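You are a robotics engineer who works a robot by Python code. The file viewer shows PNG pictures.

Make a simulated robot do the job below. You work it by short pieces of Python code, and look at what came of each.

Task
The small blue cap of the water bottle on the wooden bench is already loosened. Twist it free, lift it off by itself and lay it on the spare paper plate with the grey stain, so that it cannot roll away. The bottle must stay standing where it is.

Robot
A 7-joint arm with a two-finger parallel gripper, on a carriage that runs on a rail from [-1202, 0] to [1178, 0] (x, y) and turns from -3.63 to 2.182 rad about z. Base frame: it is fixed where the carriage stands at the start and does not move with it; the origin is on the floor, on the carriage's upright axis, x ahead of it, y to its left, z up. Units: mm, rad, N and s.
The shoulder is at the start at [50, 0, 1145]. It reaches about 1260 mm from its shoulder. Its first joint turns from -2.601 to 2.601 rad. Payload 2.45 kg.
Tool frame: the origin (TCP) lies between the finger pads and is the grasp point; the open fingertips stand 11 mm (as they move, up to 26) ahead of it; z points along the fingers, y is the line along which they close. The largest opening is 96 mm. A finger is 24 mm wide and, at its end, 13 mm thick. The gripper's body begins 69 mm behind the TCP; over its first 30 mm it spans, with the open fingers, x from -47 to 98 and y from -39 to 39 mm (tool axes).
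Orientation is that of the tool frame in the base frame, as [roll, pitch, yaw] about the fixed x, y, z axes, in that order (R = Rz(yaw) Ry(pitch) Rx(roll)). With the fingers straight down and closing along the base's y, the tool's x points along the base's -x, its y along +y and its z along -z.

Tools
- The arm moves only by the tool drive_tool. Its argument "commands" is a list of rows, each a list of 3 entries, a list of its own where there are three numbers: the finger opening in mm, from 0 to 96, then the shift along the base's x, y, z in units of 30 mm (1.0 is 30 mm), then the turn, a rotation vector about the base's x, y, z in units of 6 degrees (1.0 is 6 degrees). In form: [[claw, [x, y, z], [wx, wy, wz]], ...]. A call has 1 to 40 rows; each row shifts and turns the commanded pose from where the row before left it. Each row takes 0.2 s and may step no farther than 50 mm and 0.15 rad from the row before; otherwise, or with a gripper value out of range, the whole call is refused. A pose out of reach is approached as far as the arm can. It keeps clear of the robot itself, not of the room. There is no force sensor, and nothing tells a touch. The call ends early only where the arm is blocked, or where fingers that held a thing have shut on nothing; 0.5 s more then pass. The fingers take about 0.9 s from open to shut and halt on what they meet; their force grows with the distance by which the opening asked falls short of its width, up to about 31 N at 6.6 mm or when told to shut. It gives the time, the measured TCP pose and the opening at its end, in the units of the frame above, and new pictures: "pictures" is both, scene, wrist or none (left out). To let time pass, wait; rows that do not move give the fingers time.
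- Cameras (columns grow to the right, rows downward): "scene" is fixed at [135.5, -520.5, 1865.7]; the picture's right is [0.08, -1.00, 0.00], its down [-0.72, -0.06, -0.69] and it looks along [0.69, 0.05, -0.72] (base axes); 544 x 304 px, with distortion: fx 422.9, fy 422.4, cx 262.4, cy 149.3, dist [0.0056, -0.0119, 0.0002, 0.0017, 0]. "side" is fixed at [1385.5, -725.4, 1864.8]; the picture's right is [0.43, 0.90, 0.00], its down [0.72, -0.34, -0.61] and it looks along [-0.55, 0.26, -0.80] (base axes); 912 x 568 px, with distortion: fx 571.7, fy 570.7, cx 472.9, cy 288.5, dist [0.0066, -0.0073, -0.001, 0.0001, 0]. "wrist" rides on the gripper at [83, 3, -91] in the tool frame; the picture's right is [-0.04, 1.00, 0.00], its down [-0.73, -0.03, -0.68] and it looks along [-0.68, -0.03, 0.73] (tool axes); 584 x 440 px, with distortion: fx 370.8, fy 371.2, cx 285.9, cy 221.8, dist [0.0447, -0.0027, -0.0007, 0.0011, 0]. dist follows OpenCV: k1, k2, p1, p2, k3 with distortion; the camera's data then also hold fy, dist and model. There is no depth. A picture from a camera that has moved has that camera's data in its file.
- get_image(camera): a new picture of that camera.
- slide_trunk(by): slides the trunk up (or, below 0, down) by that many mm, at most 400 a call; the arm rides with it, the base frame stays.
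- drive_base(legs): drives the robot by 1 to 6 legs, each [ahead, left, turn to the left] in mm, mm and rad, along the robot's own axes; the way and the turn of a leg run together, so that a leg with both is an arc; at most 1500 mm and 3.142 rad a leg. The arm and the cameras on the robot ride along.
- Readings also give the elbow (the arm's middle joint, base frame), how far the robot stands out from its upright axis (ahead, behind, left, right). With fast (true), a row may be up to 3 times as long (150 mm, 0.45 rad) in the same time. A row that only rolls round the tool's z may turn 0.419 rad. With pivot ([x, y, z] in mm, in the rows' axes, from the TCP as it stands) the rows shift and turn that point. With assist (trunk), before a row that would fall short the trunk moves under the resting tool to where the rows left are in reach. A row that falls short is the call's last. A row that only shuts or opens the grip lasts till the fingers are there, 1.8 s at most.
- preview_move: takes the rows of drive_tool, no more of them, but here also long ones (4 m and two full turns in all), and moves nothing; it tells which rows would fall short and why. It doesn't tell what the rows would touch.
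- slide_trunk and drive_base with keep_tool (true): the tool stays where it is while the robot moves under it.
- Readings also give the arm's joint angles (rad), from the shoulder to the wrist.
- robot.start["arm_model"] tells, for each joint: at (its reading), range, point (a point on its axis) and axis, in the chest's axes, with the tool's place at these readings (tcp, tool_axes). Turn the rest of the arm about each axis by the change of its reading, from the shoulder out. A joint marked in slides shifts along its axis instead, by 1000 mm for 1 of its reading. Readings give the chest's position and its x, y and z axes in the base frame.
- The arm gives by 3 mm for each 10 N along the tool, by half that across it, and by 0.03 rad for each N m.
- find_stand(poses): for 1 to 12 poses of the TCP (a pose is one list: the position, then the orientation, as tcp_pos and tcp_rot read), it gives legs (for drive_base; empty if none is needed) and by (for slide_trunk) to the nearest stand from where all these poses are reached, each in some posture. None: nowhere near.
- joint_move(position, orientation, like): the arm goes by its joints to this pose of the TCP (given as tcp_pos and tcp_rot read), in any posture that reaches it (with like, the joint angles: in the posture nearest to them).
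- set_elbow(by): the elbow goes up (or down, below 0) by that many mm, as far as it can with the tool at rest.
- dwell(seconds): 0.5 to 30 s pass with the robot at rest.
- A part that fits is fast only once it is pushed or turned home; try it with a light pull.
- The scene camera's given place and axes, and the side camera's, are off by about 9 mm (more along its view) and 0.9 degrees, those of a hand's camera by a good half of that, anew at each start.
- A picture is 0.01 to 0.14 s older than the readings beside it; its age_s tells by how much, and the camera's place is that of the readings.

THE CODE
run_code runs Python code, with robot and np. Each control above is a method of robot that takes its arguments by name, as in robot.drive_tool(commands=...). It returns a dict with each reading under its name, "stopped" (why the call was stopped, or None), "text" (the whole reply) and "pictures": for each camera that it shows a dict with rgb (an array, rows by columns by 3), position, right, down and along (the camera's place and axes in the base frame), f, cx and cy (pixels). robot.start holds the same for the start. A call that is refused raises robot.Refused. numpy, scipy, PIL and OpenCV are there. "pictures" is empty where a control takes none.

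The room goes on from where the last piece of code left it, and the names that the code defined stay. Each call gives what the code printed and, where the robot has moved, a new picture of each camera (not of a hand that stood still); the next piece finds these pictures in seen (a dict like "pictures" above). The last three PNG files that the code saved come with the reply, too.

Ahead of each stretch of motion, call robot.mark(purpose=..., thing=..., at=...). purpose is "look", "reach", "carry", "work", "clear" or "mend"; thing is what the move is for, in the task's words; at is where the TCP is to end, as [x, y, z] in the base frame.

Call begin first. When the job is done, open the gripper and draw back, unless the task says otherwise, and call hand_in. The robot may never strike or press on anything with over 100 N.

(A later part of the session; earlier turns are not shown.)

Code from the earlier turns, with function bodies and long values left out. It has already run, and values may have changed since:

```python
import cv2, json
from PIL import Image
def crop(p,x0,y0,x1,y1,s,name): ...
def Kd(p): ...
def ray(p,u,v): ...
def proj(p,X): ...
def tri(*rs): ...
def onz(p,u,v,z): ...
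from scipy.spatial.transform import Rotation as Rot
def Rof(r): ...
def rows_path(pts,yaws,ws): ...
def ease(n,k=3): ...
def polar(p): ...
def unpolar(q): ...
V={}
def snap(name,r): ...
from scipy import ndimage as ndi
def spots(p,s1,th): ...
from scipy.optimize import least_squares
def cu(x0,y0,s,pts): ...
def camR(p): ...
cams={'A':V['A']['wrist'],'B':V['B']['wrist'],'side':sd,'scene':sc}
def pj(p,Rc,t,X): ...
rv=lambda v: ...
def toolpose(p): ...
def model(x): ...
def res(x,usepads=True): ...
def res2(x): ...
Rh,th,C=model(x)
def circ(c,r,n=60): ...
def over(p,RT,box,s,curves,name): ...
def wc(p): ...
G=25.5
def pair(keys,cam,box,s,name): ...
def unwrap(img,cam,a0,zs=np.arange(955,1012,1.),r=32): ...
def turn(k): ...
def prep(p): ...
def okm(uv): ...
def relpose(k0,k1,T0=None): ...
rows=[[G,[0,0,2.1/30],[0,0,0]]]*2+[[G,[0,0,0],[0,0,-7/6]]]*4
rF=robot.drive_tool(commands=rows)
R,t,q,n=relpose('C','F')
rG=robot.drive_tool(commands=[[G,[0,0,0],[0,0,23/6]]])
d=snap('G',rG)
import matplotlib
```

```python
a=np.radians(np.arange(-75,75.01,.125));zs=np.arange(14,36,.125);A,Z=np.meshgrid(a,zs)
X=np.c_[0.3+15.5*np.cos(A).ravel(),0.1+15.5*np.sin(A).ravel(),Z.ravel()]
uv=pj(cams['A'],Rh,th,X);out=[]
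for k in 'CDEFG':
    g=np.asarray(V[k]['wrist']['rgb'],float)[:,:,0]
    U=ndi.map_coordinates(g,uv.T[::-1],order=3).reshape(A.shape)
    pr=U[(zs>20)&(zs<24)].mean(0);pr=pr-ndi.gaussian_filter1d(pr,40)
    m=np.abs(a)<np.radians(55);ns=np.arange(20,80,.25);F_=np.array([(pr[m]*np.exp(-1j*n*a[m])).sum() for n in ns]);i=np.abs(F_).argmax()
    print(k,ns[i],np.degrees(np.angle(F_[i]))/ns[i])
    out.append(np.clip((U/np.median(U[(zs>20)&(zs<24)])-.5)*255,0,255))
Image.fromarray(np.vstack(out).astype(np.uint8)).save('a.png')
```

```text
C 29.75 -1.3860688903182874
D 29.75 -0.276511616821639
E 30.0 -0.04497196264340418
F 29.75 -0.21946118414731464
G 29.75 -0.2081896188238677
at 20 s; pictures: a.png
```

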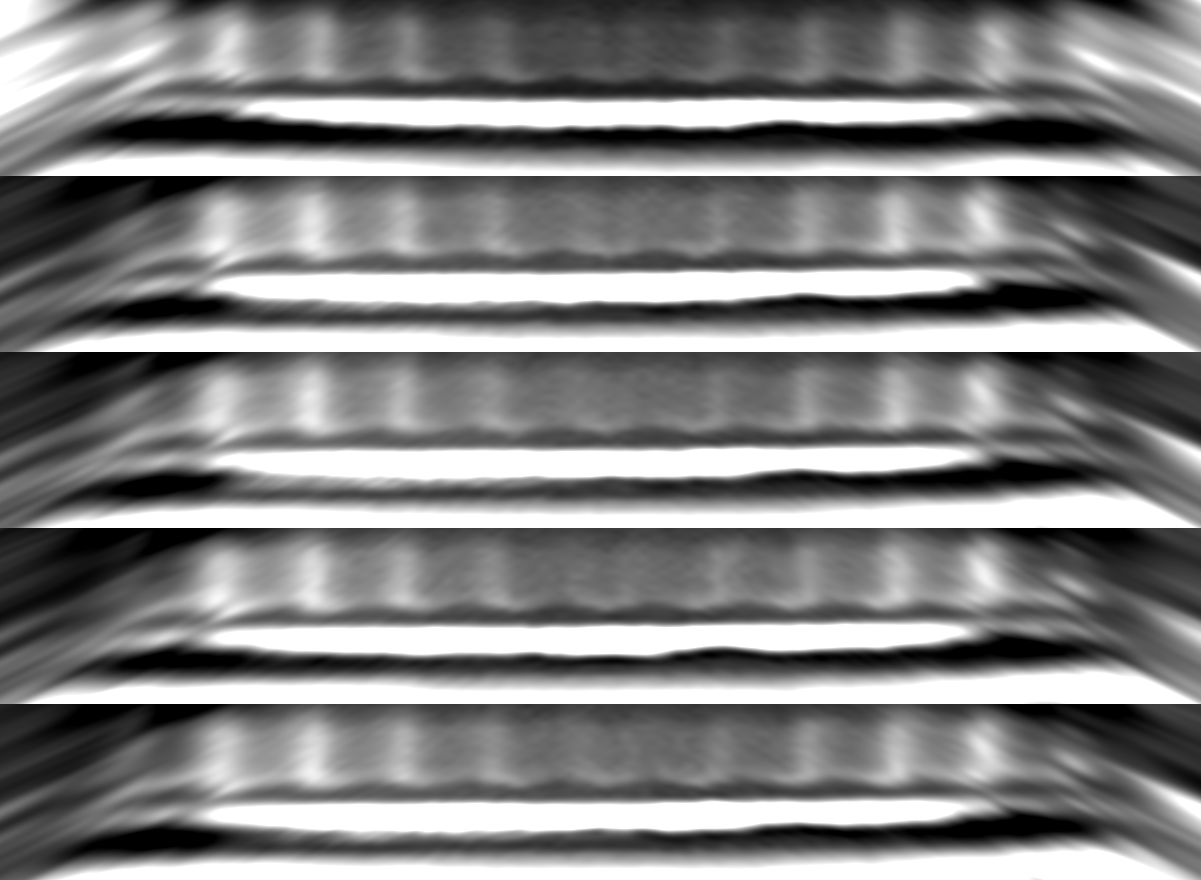

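```python
robot.mark(purpose="mend",thing="blue cap of the water bottle",at=[687.7,-609,1135])
rows=[[G,[0,0,0],[0,0,-7.9/6]]]*4+[[G,[0,0,0],[0,0,0]],[39,[0,0,0],[0,0,0]],[39,[0,0,3.3/30],[0,0,0]]]
rH=robot.drive_tool(commands=rows)
print(rH['text'])
d=snap('H',rH);print(toolpose(d['wrist'])[1],'H',turn('H'))
pair('CH','wrist',(210,0,380,230),4,'a.png')
pair('CH','side',(345,215,415,330),8,'b.png')
R,t,q,n=relpose('C','H');print(t.round(2),R[:,2].round(4),round(Rot.from_matrix(R).as_euler('xyz')[2],4),round(q,2),n)
```

```text
time_s: 22.3
tcp_pos: [688.3, -609.7, 1135.1]
tcp_rot: [3.138, 0.004, -1.294]
width: 38.5
joint angles: [1.676, 1.895, 0.094, 0.093, -0.005, -1.897, 2.758]
elbow: [696.6, -516.1, 1320.0]
joints allow a turn about the tool's z of: [0.175, -5.76]
trunk travel left (down, up): [-650.0, 60.0]
robot x, y, heading: [702.4, 1.9, 0.003]
stands out: [686.0, 2115.0, 292.0, 717.0]
chest position: [702.4, 0.3, 1144.0]
chest axes: [[1.0, 0.0, 0.0], [0.0, 1.0, 0.0], [0.0, 0.0, 1.0]]
[ 687.46018676 -609.44290777 1134.03944   ] H (np.float64(0.922079159592644), 7.5)
[ 686.93 -608.87 1134.14] [-0.0068  0.004  -1.    ] -1.2924 0.77 19567
at 22 s; pictures: scene, wrist, side, a.png, b.png
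```

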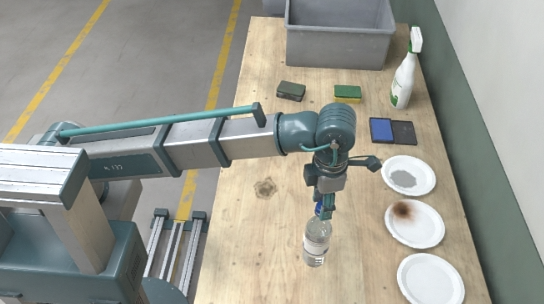

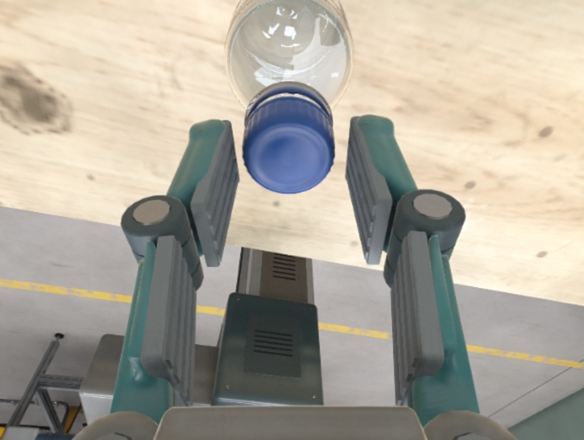

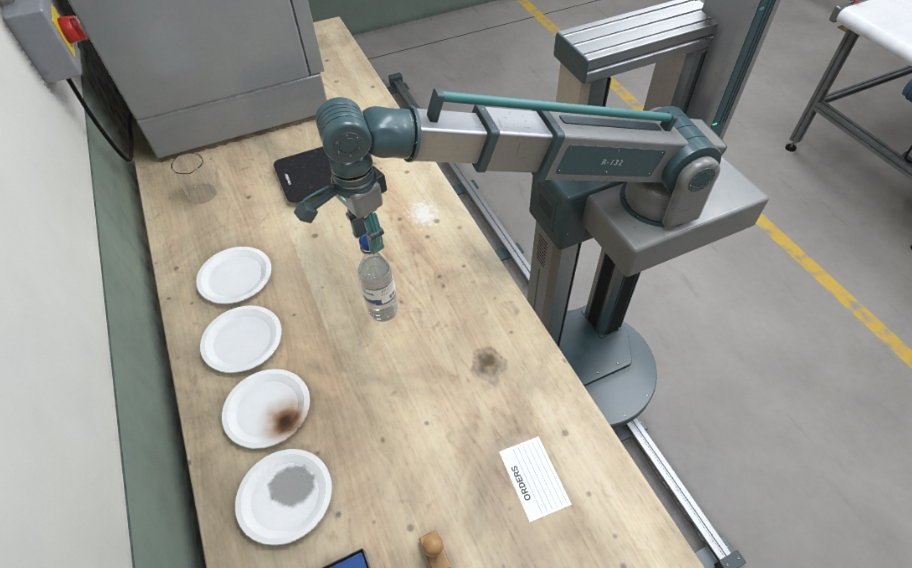

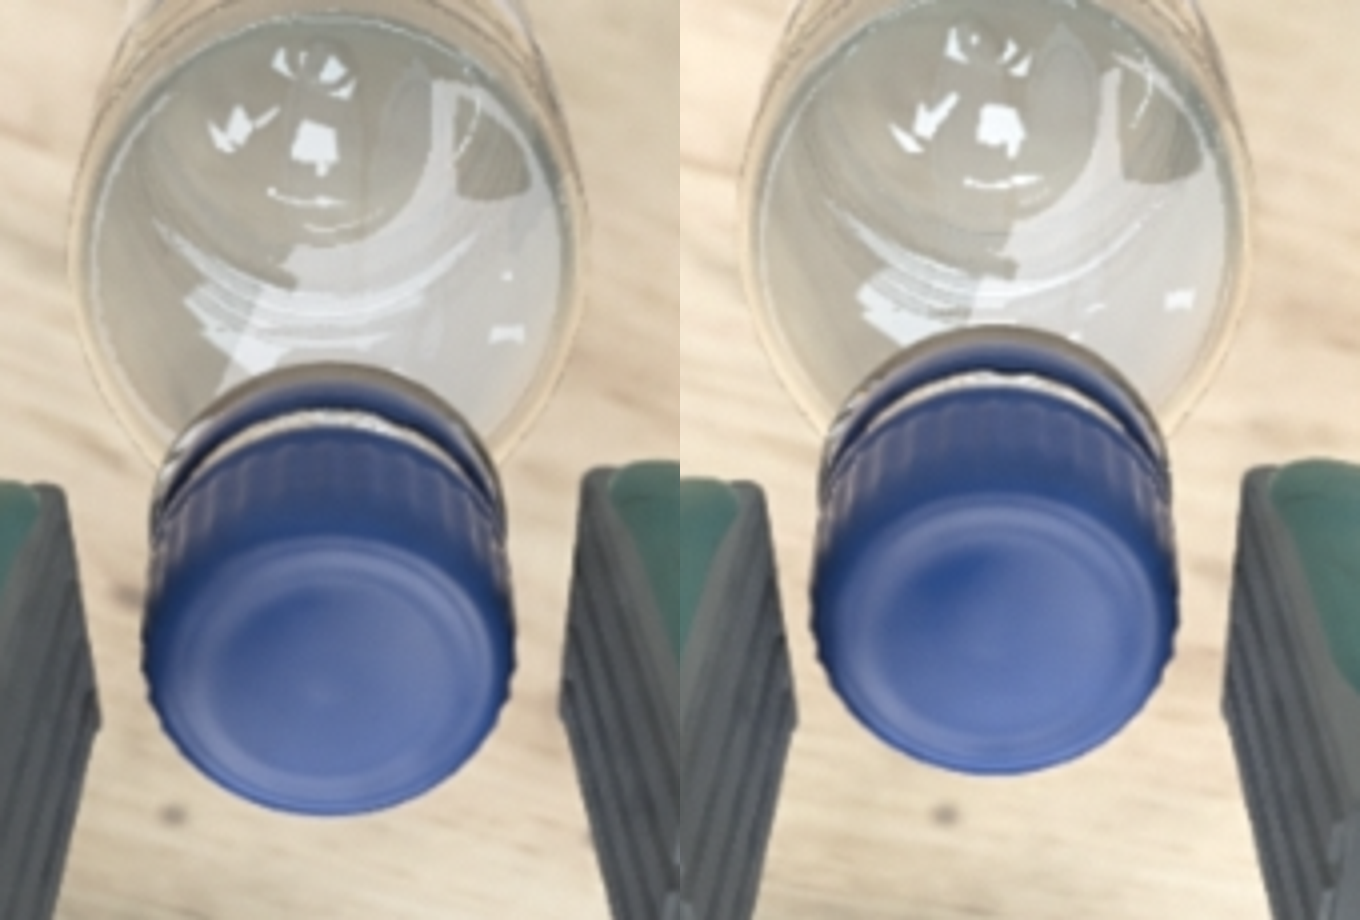

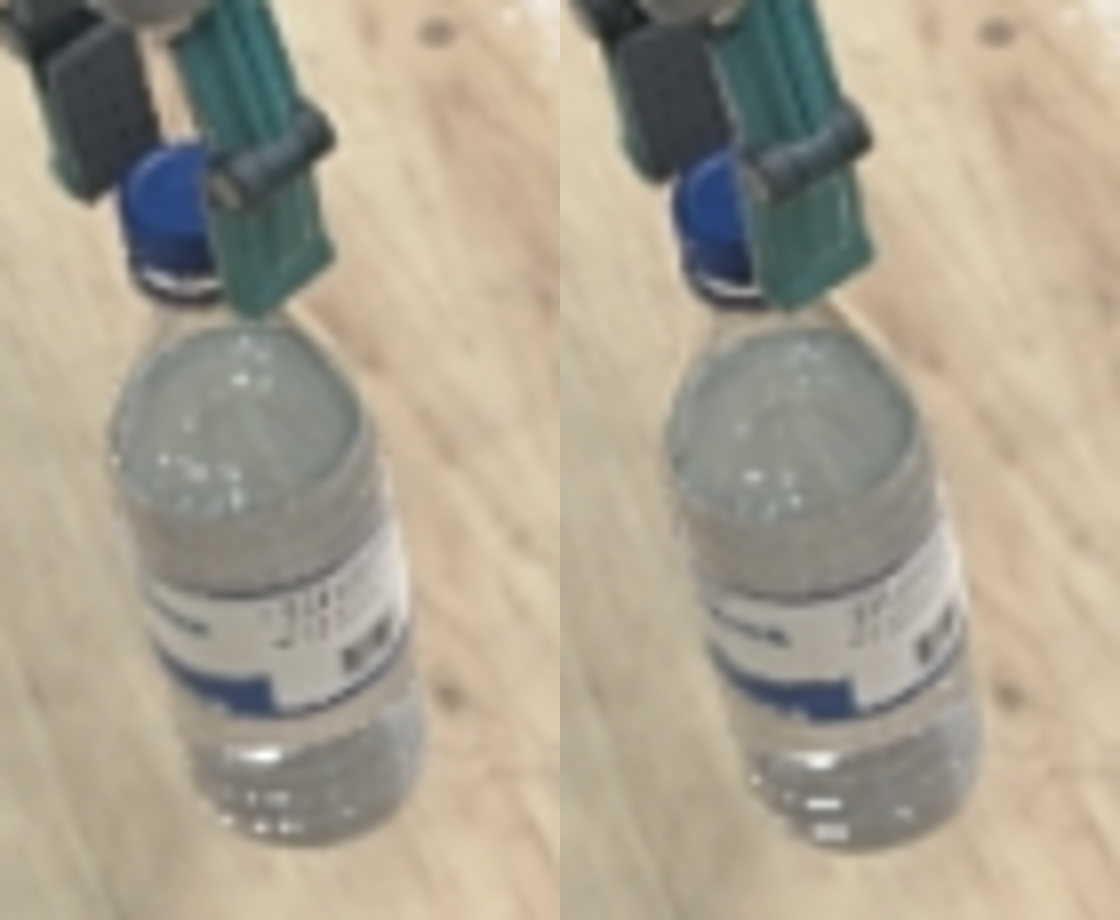

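```python
def capedge(p,c0,angs=np.arange(-5,186,3)):
    rgb=np.asarray(p['rgb'],float);g=rgb[:,:,0]*.5+rgb[:,:,1]*.5;E=[]
    for a in np.radians(angs):
        r=np.arange(30,52,.1);pr=ndi.map_coordinates(g,[c0[1]+r*np.sin(a),c0[0]+r*np.cos(a)],order=1)
        i=np.gradient(ndi.gaussian_filter1d(pr,8)).argmax();E.append((c0[0]+r[i]*np.cos(a),c0[1]+r[i]*np.sin(a)))
    return np.array(E)
def toolrays(uv):
    K,dd=Kd(cams['A']);xy=cv2.undistortPoints(np.array(uv,float)[:,None],K,dd)[:,0];return np.c_[xy,np.ones(len(xy))]@Rh.T
def fitc(E,r=15.3):
    D=toolrays(E)
    def rs(x):
        X=th+D*((x[2]-th[2])/D[:,2])[:,None];return np.hypot(X[:,0]-x[0],X[:,1]-x[1])-r
    f=least_squares(rs,[0,0,16],loss='soft_l1',f_scale=.2);return f.x.round(2),f.fun.std().round(2)
print('C',fitc(capedge(V['C']['wrist'],(292,165))))
print('H',fitc(capedge(V['H']['wrist'],(288.5,154))))
print(Rof(rH))
```

```text
C (array([-1.09,  0.13, 16.65]), np.float64(0.11))
H (array([ 0.76, -1.  , 20.33]), np.float64(0.1))
[[ 0.27327314 -0.96192572 -0.00454899]
 [-0.96192816 -0.27328739  0.00286593]
 [-0.00399999  0.00359262 -0.99998555]]
at 22 s; pictures: none, as the robot has not moved
```

```python
G=28.3
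robot.mark(purpose="work",thing="blue cap of the water bottle",at=[689,-609.5,1135])
rows=[[39,[1.2/30,-.4/30,0],[np.degrees(-.002)/6,np.degrees(-.004)/6,0]],[G,[0,0,0],[0,0,0]],[G,[0,0,0],[0,0,0]]]+[[G,[0,0,0],[0,0,8/6]]]*5
rI=robot.drive_tool(commands=rows)
print(rI['text'])
d=snap('I',rI);print(toolpose(d['wrist'])[1],'I',turn('I'))
pair('HI','wrist',(210,0,380,230),4,'a.png')
pair('HI','side',(345,215,415,330),8,'b.png')
```

```text
time_s: 24.6
tcp_pos: [688.7, -610.2, 1135.3]
tcp_rot: [-3.139, -0.007, -0.59]
width: 31.4
joint angles: [1.677, 1.895, 0.094, 0.093, 0.007, -1.895, 2.058]
elbow: [700.2, -513.8, 1321.8]
joints allow a turn about the tool's z of: [0.873, -5.061]
trunk travel left (down, up): [-650.0, 60.0]
robot x, y, heading: [702.4, 1.9, 0.003]
stands out: [686.0, 2115.0, 292.0, 683.0]
chest position: [702.4, 0.3, 1144.0]
chest axes: [[1.0, 0.0, 0.0], [0.0, 1.0, 0.0], [0.0, 0.0, 1.0]]
[ 689.2181409  -609.97600935 1135.61590315] I (np.float64(0.8446157696505685), 18.0)
at 25 s; pictures: scene, wrist, side, a.png, b.png
```

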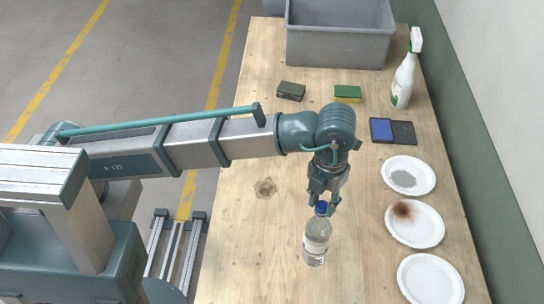

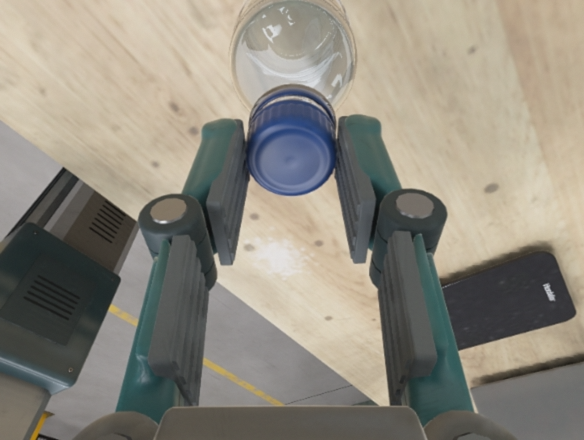

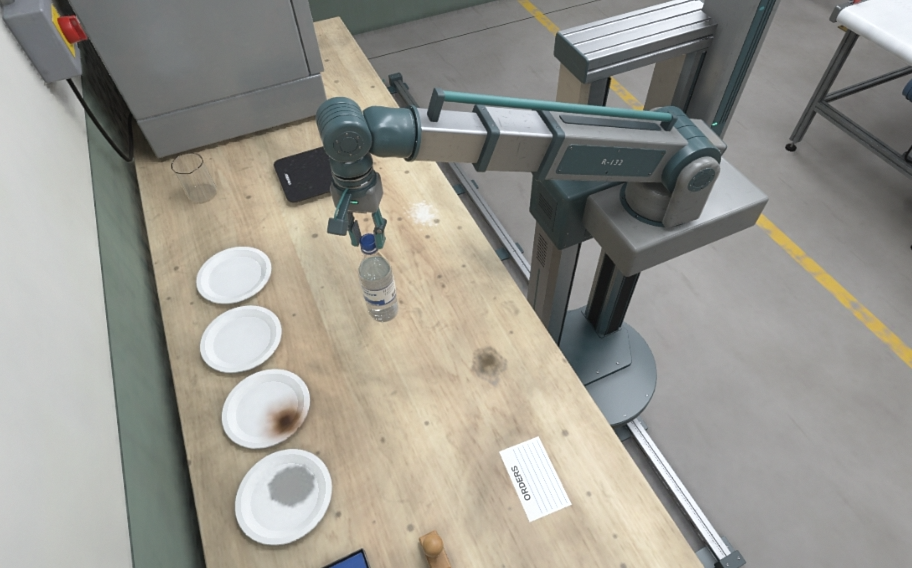

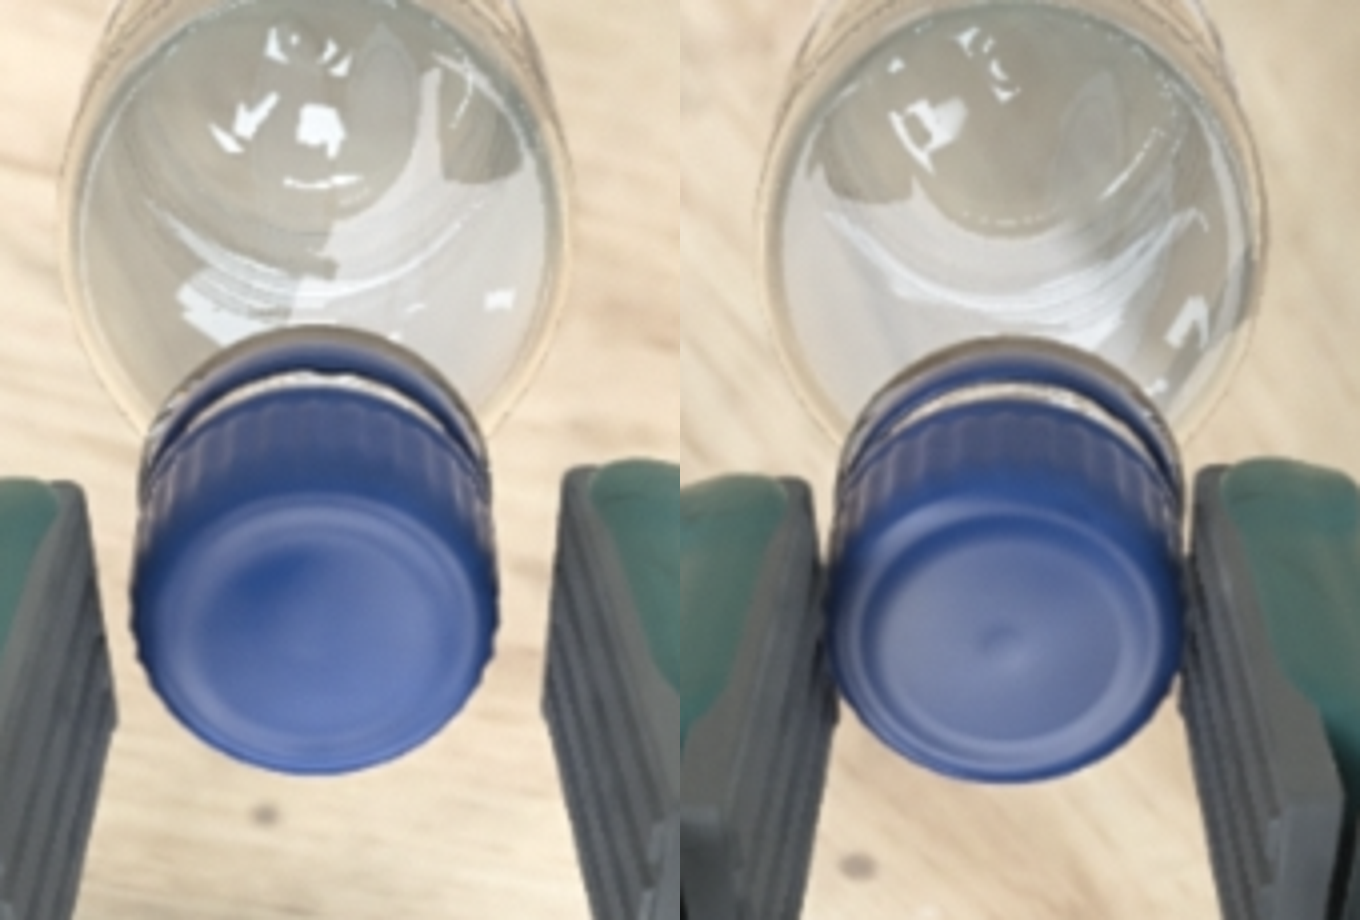

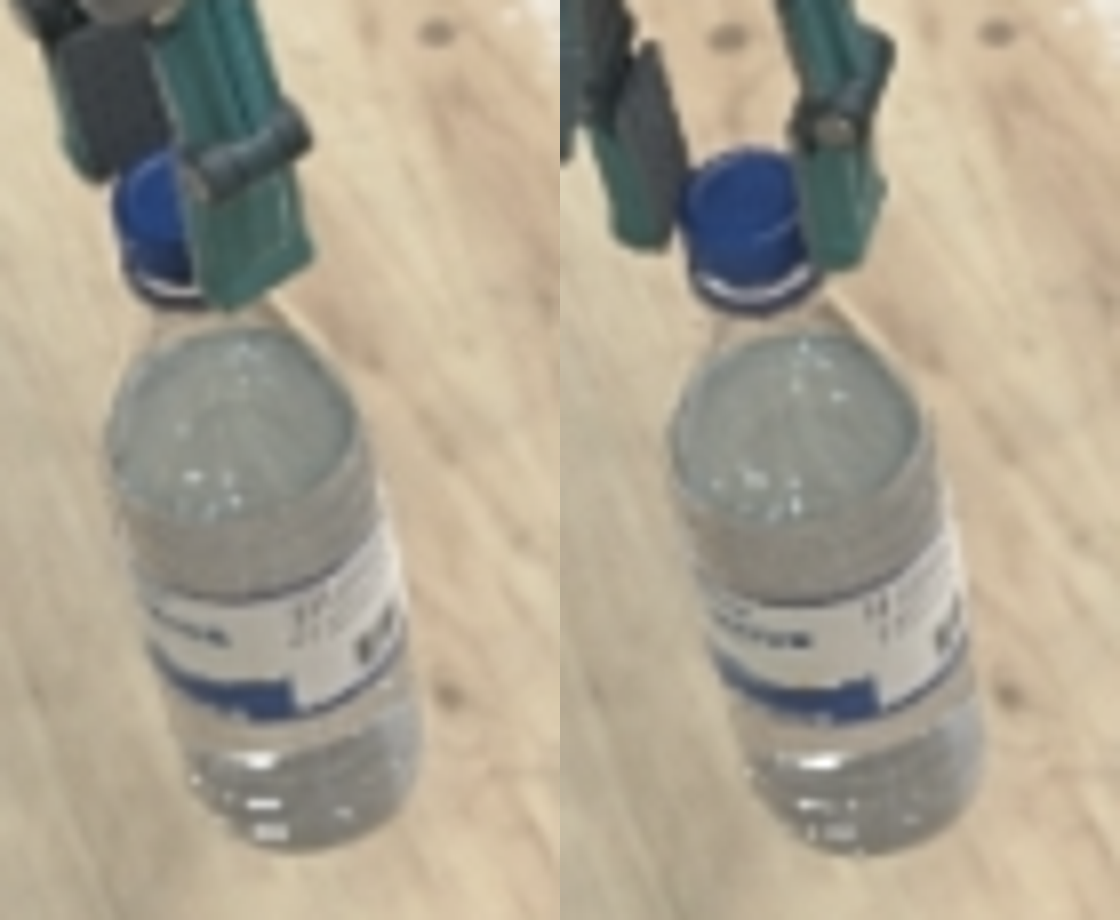

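```python
def ribs(keys,dz=3.7):
    out=[]
    for k,cx_,cy_ in keys:
        a=np.radians(np.arange(-75,75.01,.125));zs=np.arange(14,36,.125)+dz;A,Z=np.meshgrid(a,zs)
        X=np.c_[cx_+15.3*np.cos(A).ravel(),cy_+15.3*np.sin(A).ravel(),Z.ravel()];uv=pj(cams['A'],Rh,th,X)
        g=np.asarray(V[k]['wrist']['rgb'],float)[:,:,0]
        U=ndi.map_coordinates(g,uv.T[::-1],order=3).reshape(A.shape);sel=(zs>18+dz)&(zs<22+dz)
        pr=U[sel].mean(0);pr=pr-ndi.gaussian_filter1d(pr,40);m=np.abs(a)<np.radians(55)
        print(k,'rib phase',round(np.degrees(np.angle((pr[m]*np.exp(-1j*29.5*a[m])).sum()))/29.5,2))
        out.append(np.clip(U/np.median(U[sel])*85,0,255))
    Image.fromarray(np.vstack(out).astype(np.uint8)).save('c.png')
cI=fitc(capedge(V['I']['wrist'],(292,156),np.arange(35,146,3)));print(cI)
ribs([('H',.76,-1),('I',0.0,0.1)])
def shift(k0,k1,cam,box):
    g0=np.asarray(V[k0][cam]['rgb'],float);g1=np.asarray(V[k1][cam]['rgb'],float)
    g0=ndi.gaussian_filter(np.log(g0[:,:,0]+5)-np.log(g0[:,:,2]+5),1);g1=ndi.gaussian_filter(np.log(g1[:,:,0]+5)-np.log(g1[:,:,2]+5),1)
    yy,xx=np.mgrid[box[1]:box[3],box[0]:box[2]]
    f=least_squares(lambda x:(ndi.map_coordinates(g1,[yy+x[1],xx+x[0]],order=3)-g0[yy,xx]+x[2]).ravel(),[.01,.01,0],loss='soft_l1',f_scale=.02);return f.x[:2].round(2)
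for k in 'DEFGHI':
    print(k,'side sh',shift('C',k,'side',(354,258,398,280)),'base',shift('C',k,'side',(362,308,404,328)),'scene sh',shift('C',k,'scene',(300,223,336,240)),'base',shift('C',k,'scene',(298,258,330,272)),Rof(V[k]['r'])[:2,2].round(4),toolpose(V[k]['wrist'])[0][:2,2].round(4))
```

```text
(array([-1.36, -0.21, 21.64]), np.float64(0.03))
H rib phase -0.38
I rib phase 0.5
D side sh [ 0.23 -0.05] base [0.1  0.01] scene sh [-0.14  0.01] base [-0.06 -0.13] [-0.0047 -0.0031] [-0.0037 -0.0018]
E side sh [ 0.09 -0.21] base [-0.12 -0.12] scene sh [-0.09  0.09] base [-0.28  0.05] [-0.004  -0.0052] [-0.0043 -0.0071]
F side sh [ 0.27 -0.28] base [ 0.09 -0.21] scene sh [-0.2  -0.03] base [-0.35  0.1 ] [-0.0054  0.0008] [-0.0058  0.0003]
G side sh [ 0.08 -0.17] base [ 0.16 -0.16] scene sh [-0.02 -0.37] base [-0.29  0.18] [-0.0102 -0.0037] [-0.0096 -0.0036]
H side sh [-0.53  0.46] base [-0.57  0.55] scene sh [ 0.48 -0.24] base [ 0.36 -0.33] [-0.0045  0.0029] [-0.0038  0.0033]
I side sh [-0.11  0.85] base [-0.08  0.89] scene sh [ 0.42 -0.9 ] base [ 0.34 -0.68] [ 0.0073 -0.0017] [ 0.0069 -0.0025]
at 25 s; pictures: c.png
```

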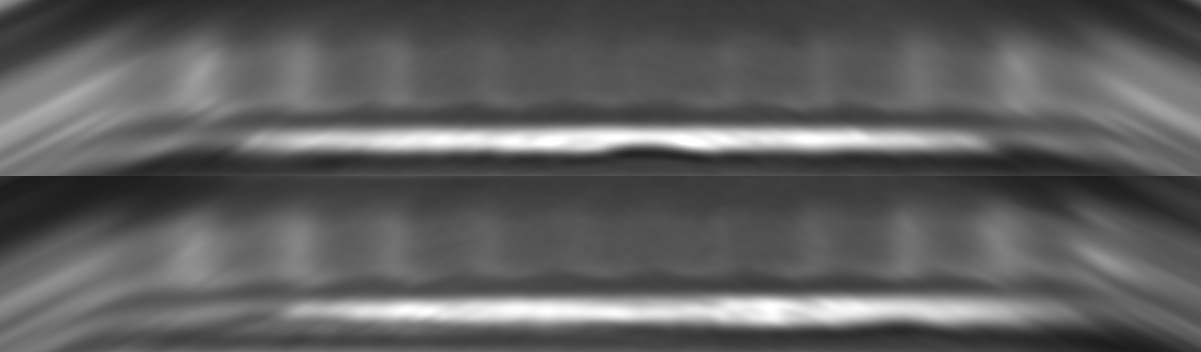

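```python
robot.mark(purpose="work",thing="blue cap of the water bottle",at=[689,-609.5,1134])
rows=[[G,[0,0,-1.3/30],[0,0,0]]]+[[G,[0,0,0],[0,0,8/6]]]*3
rJ=robot.drive_tool(commands=rows)
print(rJ['text'])
d=snap('J',rJ);print(toolpose(d['wrist'])[1],'J',turn('J'))
pair('IJ','wrist',(210,0,380,230),4,'a.png')
pair('IJ','side',(345,215,415,330),8,'b.png')
ribs([('I',0,.1),('J',0.0,0.1)])
def rep(k): print(k,'side sh',shift('C',k,'side',(354,258,398,280)),'base',shift('C',k,'side',(362,308,404,328)),'scene sh',shift('C',k,'scene',(300,223,336,240)),'base',shift('C',k,'scene',(298,258,330,272)),Rof(V[k]['r'])[:2,2].round(4),toolpose(V[k]['wrist'])[0][:2,2].round(4))
rep('J')
```

```text
time_s: 25.8
tcp_pos: [688.7, -610.6, 1135.3]
tcp_rot: [-3.141, -0.008, -0.173]
width: 31.4
joint angles: [1.676, 1.895, 0.094, 0.094, 0.007, -1.897, 1.641]
elbow: [695.8, -514.2, 1319.6]
joints allow a turn about the tool's z of: [1.222, -4.538]
trunk travel left (down, up): [-650.0, 60.0]
robot x, y, heading: [702.4, 1.9, 0.003]
stands out: [686.0, 2115.0, 292.0, 651.0]
chest position: [702.4, 0.4, 1144.0]
chest axes: [[1.0, 0.0, 0.0], [0.0, 1.0, -0.0001], [0.0, 0.0001, 1.0]]
[ 689.46901805 -609.71862099 1134.81308863] J (np.float64(0.844579187373728), 18.0)
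I rib phase 0.5
J rib phase 0.57
J side sh [-0.03  0.89] base [-0.06  0.88] scene sh [ 0.38 -1.04] base [ 0.3  -0.73] [ 0.008  -0.0008] [0.0077 0.0021]
at 26 s; pictures: scene, wrist, side, a.png, b.png, c.png
```

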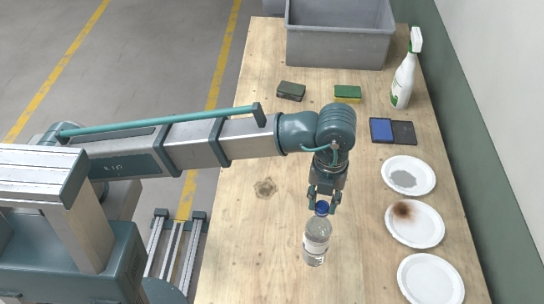

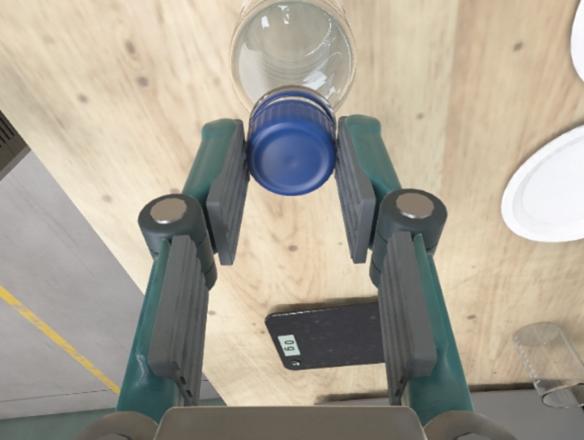

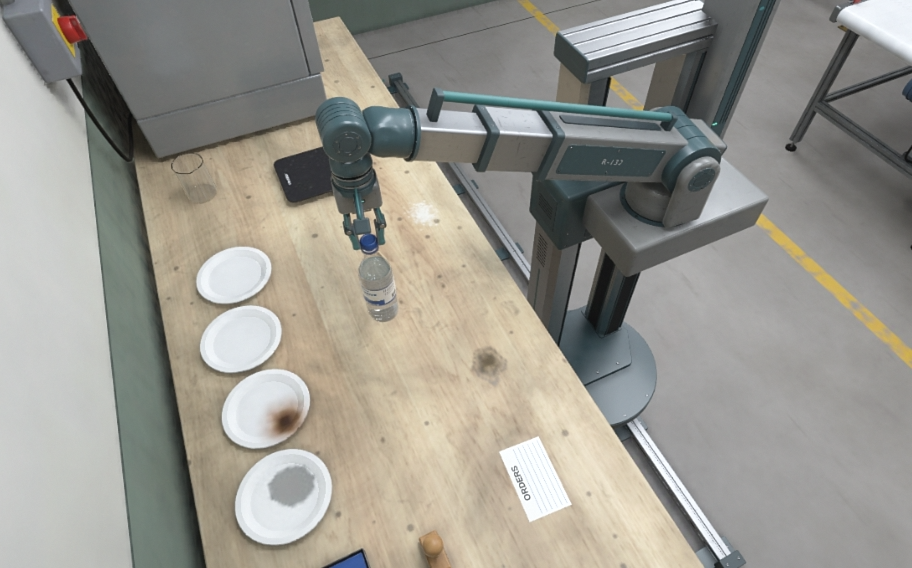

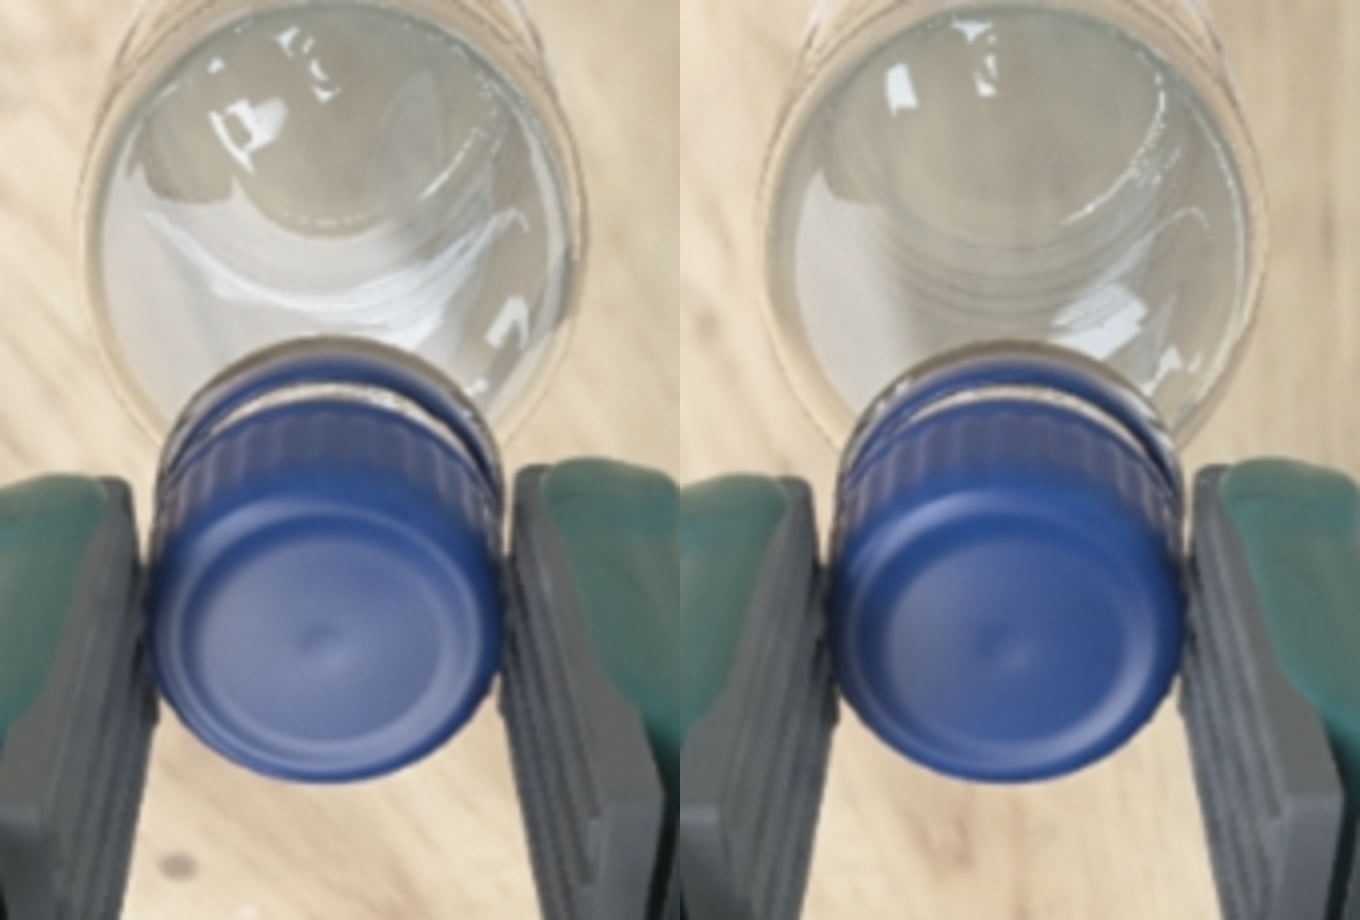

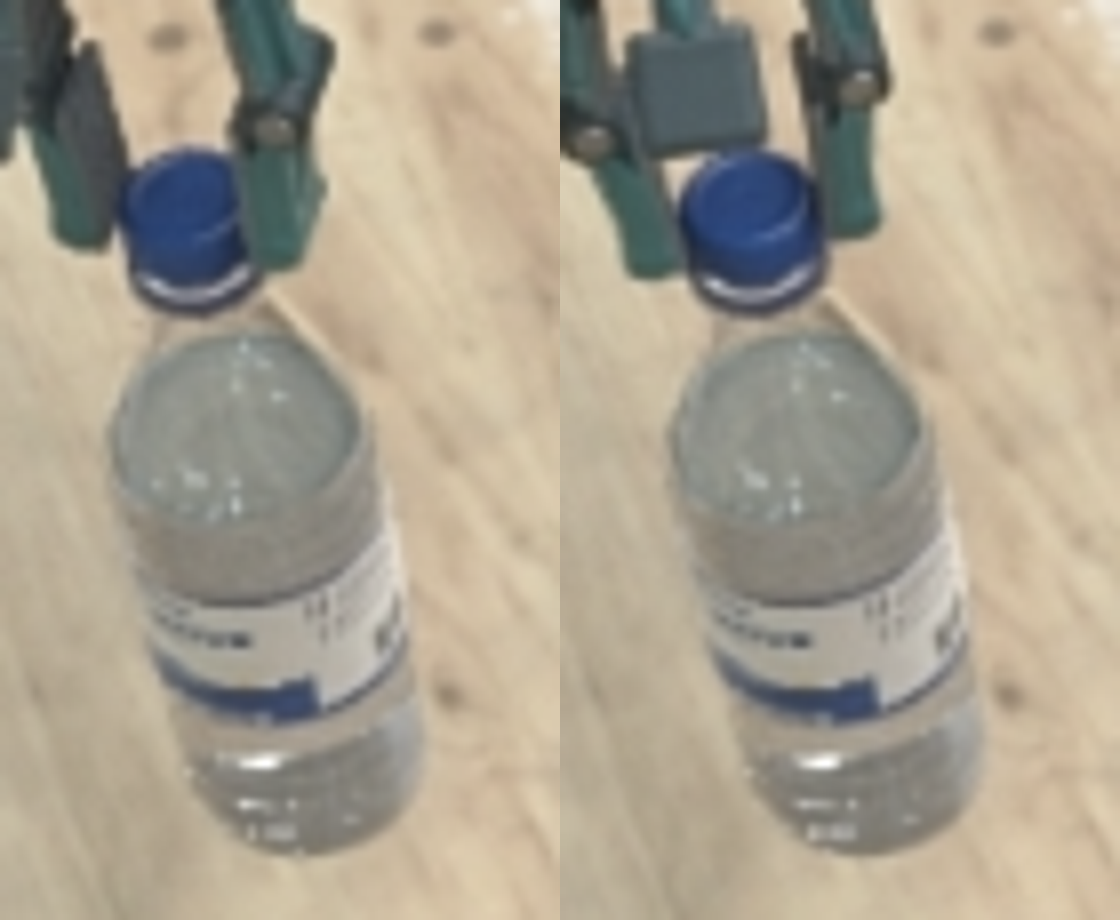

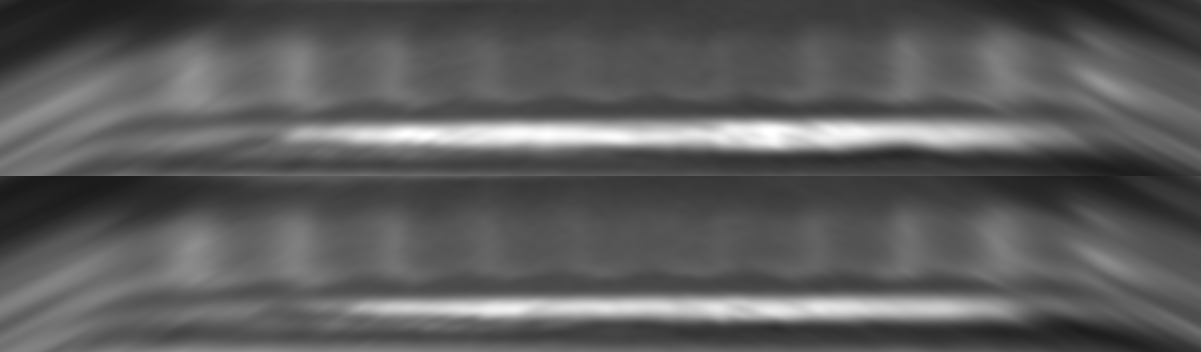

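```python
robot.mark(purpose="work",thing="blue cap of the water bottle",at=[689,-609.5,1138])
rK=robot.drive_tool(commands=[[G,[0,0,2/30],[0,0,0]]]*2)
print(rK['text'])
d=snap('K',rK);print(toolpose(d['wrist'])[1],'K',turn('K'))
pair('JK','wrist',(210,0,380,230),4,'a.png')
pair('JK','side',(345,215,415,330),8,'b.png')
ribs([('J',0,.1),('K',0.0,0.1)]);rep('K')
```

```text
time_s: 26.6
tcp_pos: [689.4, -611.6, 1137.4]
tcp_rot: [-3.141, -0.008, -0.173]
width: 31.4
joint angles: [1.677, 1.901, 0.094, 0.094, 0.007, -1.901, 1.641]
elbow: [700.2, -515.5, 1322.3]
joints allow a turn about the tool's z of: [1.222, -4.538]
trunk travel left (down, up): [-650.0, 60.0]
robot x, y, heading: [702.4, 1.9, 0.003]
stands out: [686.0, 2115.0, 292.0, 651.0]
chest position: [702.5, 0.3, 1143.9]
chest axes: [[1.0, 0.0, 0.0], [0.0, 1.0, 0.0], [0.0, 0.0, 1.0]]
[ 690.13877935 -609.80629129 1137.76148722] K (np.float64(0.8433643027331268), 17.5)
J rib phase 0.57
K rib phase 0.58
K side sh [-0.12  0.89] base [0.   0.82] scene sh [ 0.5  -1.04] base [ 0.3  -0.71] [ 0.008  -0.0008] [0.0056 0.0008]
at 27 s; pictures: scene, wrist, side, a.png, b.png, c.png
```

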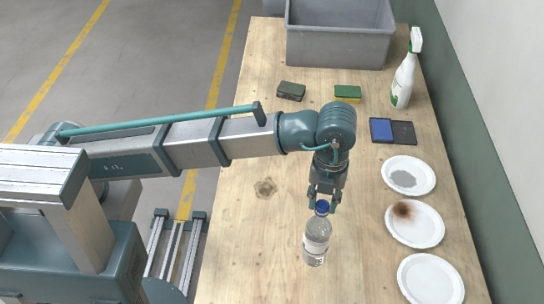

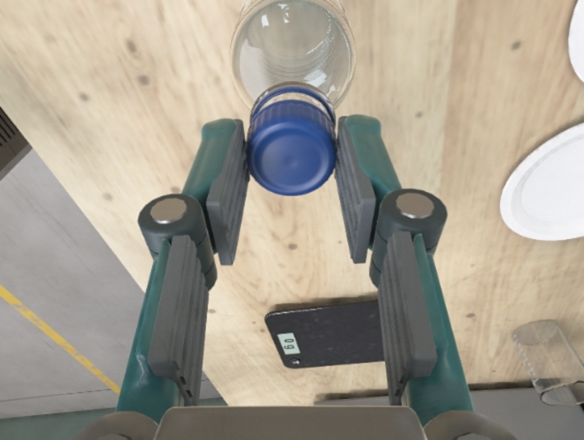

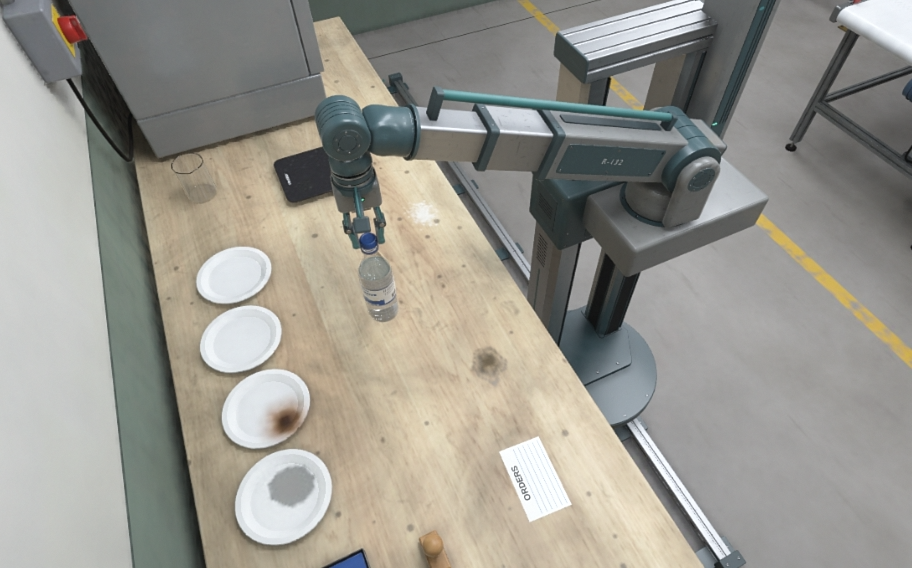

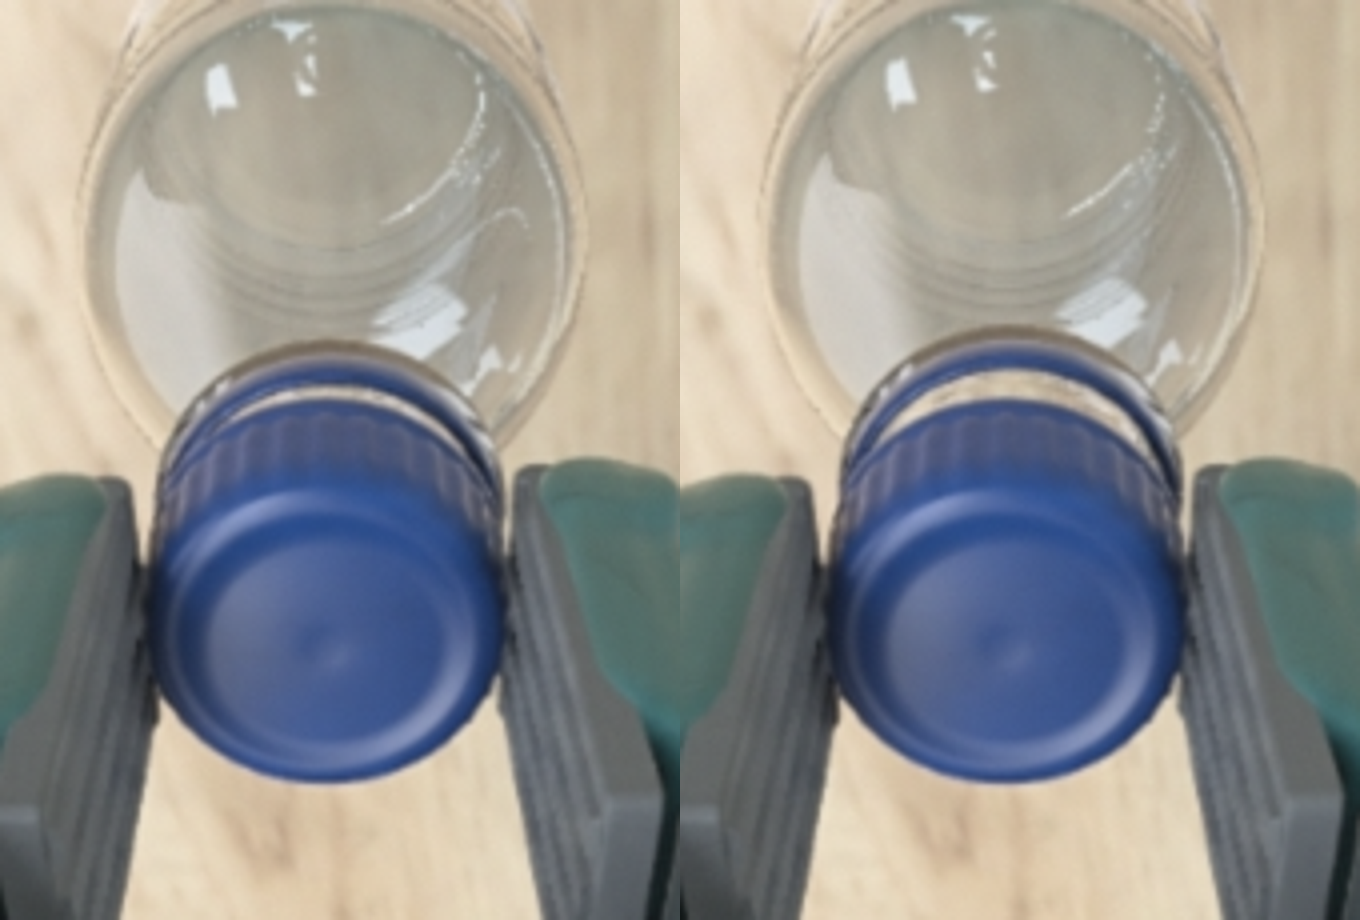

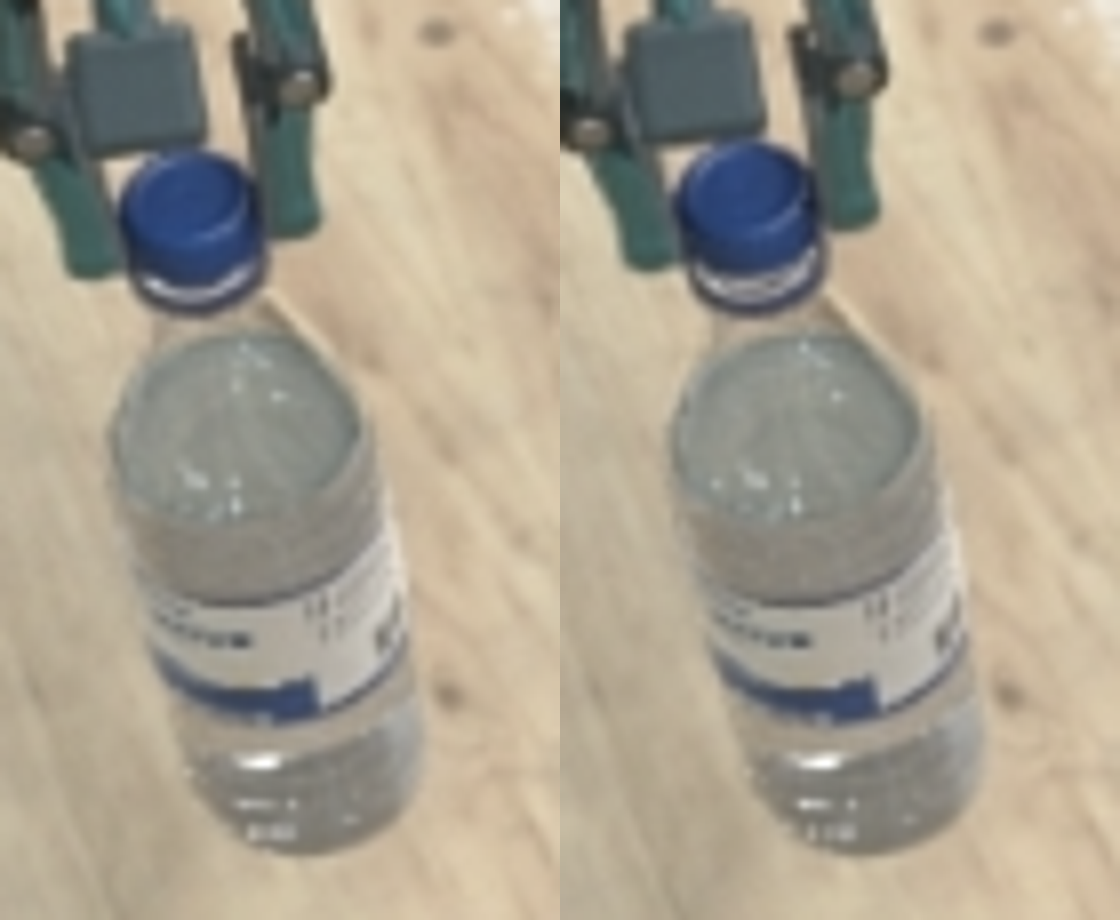

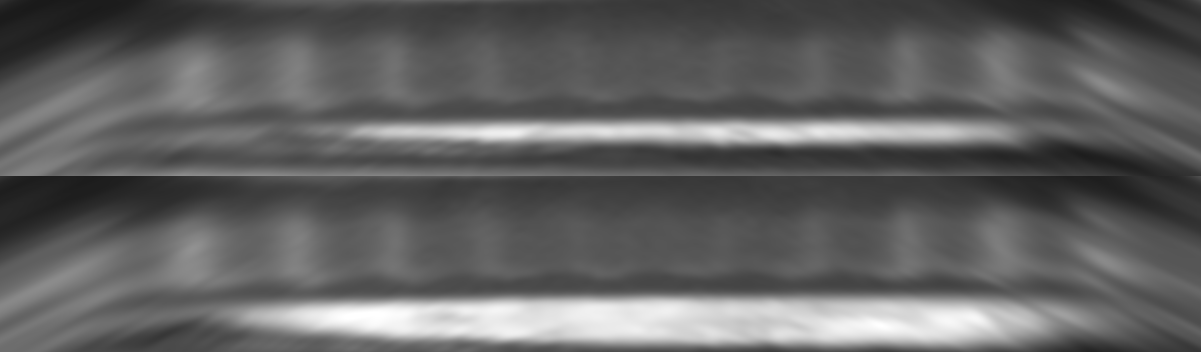

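```python
robot.mark(purpose="carry",thing="blue cap",at=[689,-610,1170])
rL=robot.drive_tool(commands=[[G,[0,0,z/30],[0,0,0]] for z in (3,4,5,8,12)])
print(rL['text'])
d=snap('L',rL);print(toolpose(d['wrist'])[1],'L',turn('L'));rep('L')
pair('KL','wrist',(210,0,380,230),4,'a.png')
pair('KL','side',(340,205,415,330),8,'b.png')
def cray(k,u,v):
    K,dd=Kd(cams[k]);x,y=cv2.undistortPoints(np.array([[[u,v]]],float),K,dd)[0,0];r=C[k][0]@[x,y,1];return C[k][1],r/np.linalg.norm(r)
print('plate',tri(cray('scene',360+288/6-.5,140+214/6-.5),cray('side',200+423/5-.5,350+731/5-.5)))
print('stain',tri(cray('scene',360+260/6-.5,140+234/6-.5),cray('side',200+457/5-.5,350+680/5-.5)))
```

```text
time_s: 28.0
tcp_pos: [690.2, -608.8, 1170.1]
tcp_rot: [-3.141, -0.008, -0.173]
width: 31.4
joint angles: [1.677, 1.948, 0.099, 0.099, 0.007, -1.948, 1.641]
elbow: [695.7, -514.1, 1349.9]
joints allow a turn about the tool's z of: [1.222, -4.538]
trunk travel left (down, up): [-650.0, 60.0]
robot x, y, heading: [702.4, 1.9, 0.003]
stands out: [686.0, 2115.0, 292.0, 650.0]
chest position: [702.4, 0.3, 1143.9]
chest axes: [[1.0, 0.0, 0.0], [0.0, 1.0, 0.0], [0.0, 0.0, 1.0]]
[ 690.12257097 -608.63960563 1170.87456207] L (np.float64(0.8459640569842617), 17.5)
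L side sh [-0.11  0.82] base [-0.11  0.89] scene sh [ 0.5  -0.92] base [ 0.34 -0.71] [ 0.008  -0.0008] [ 0.0076 -0.0005]
plate (array([ 978.4, -889.8,  905.7]), [0.2, 0.2])
stain (array([ 965.9, -875.2,  903.7]), [0.2, 0.2])
at 28 s; pictures: scene, wrist, side, a.png, b.png
```

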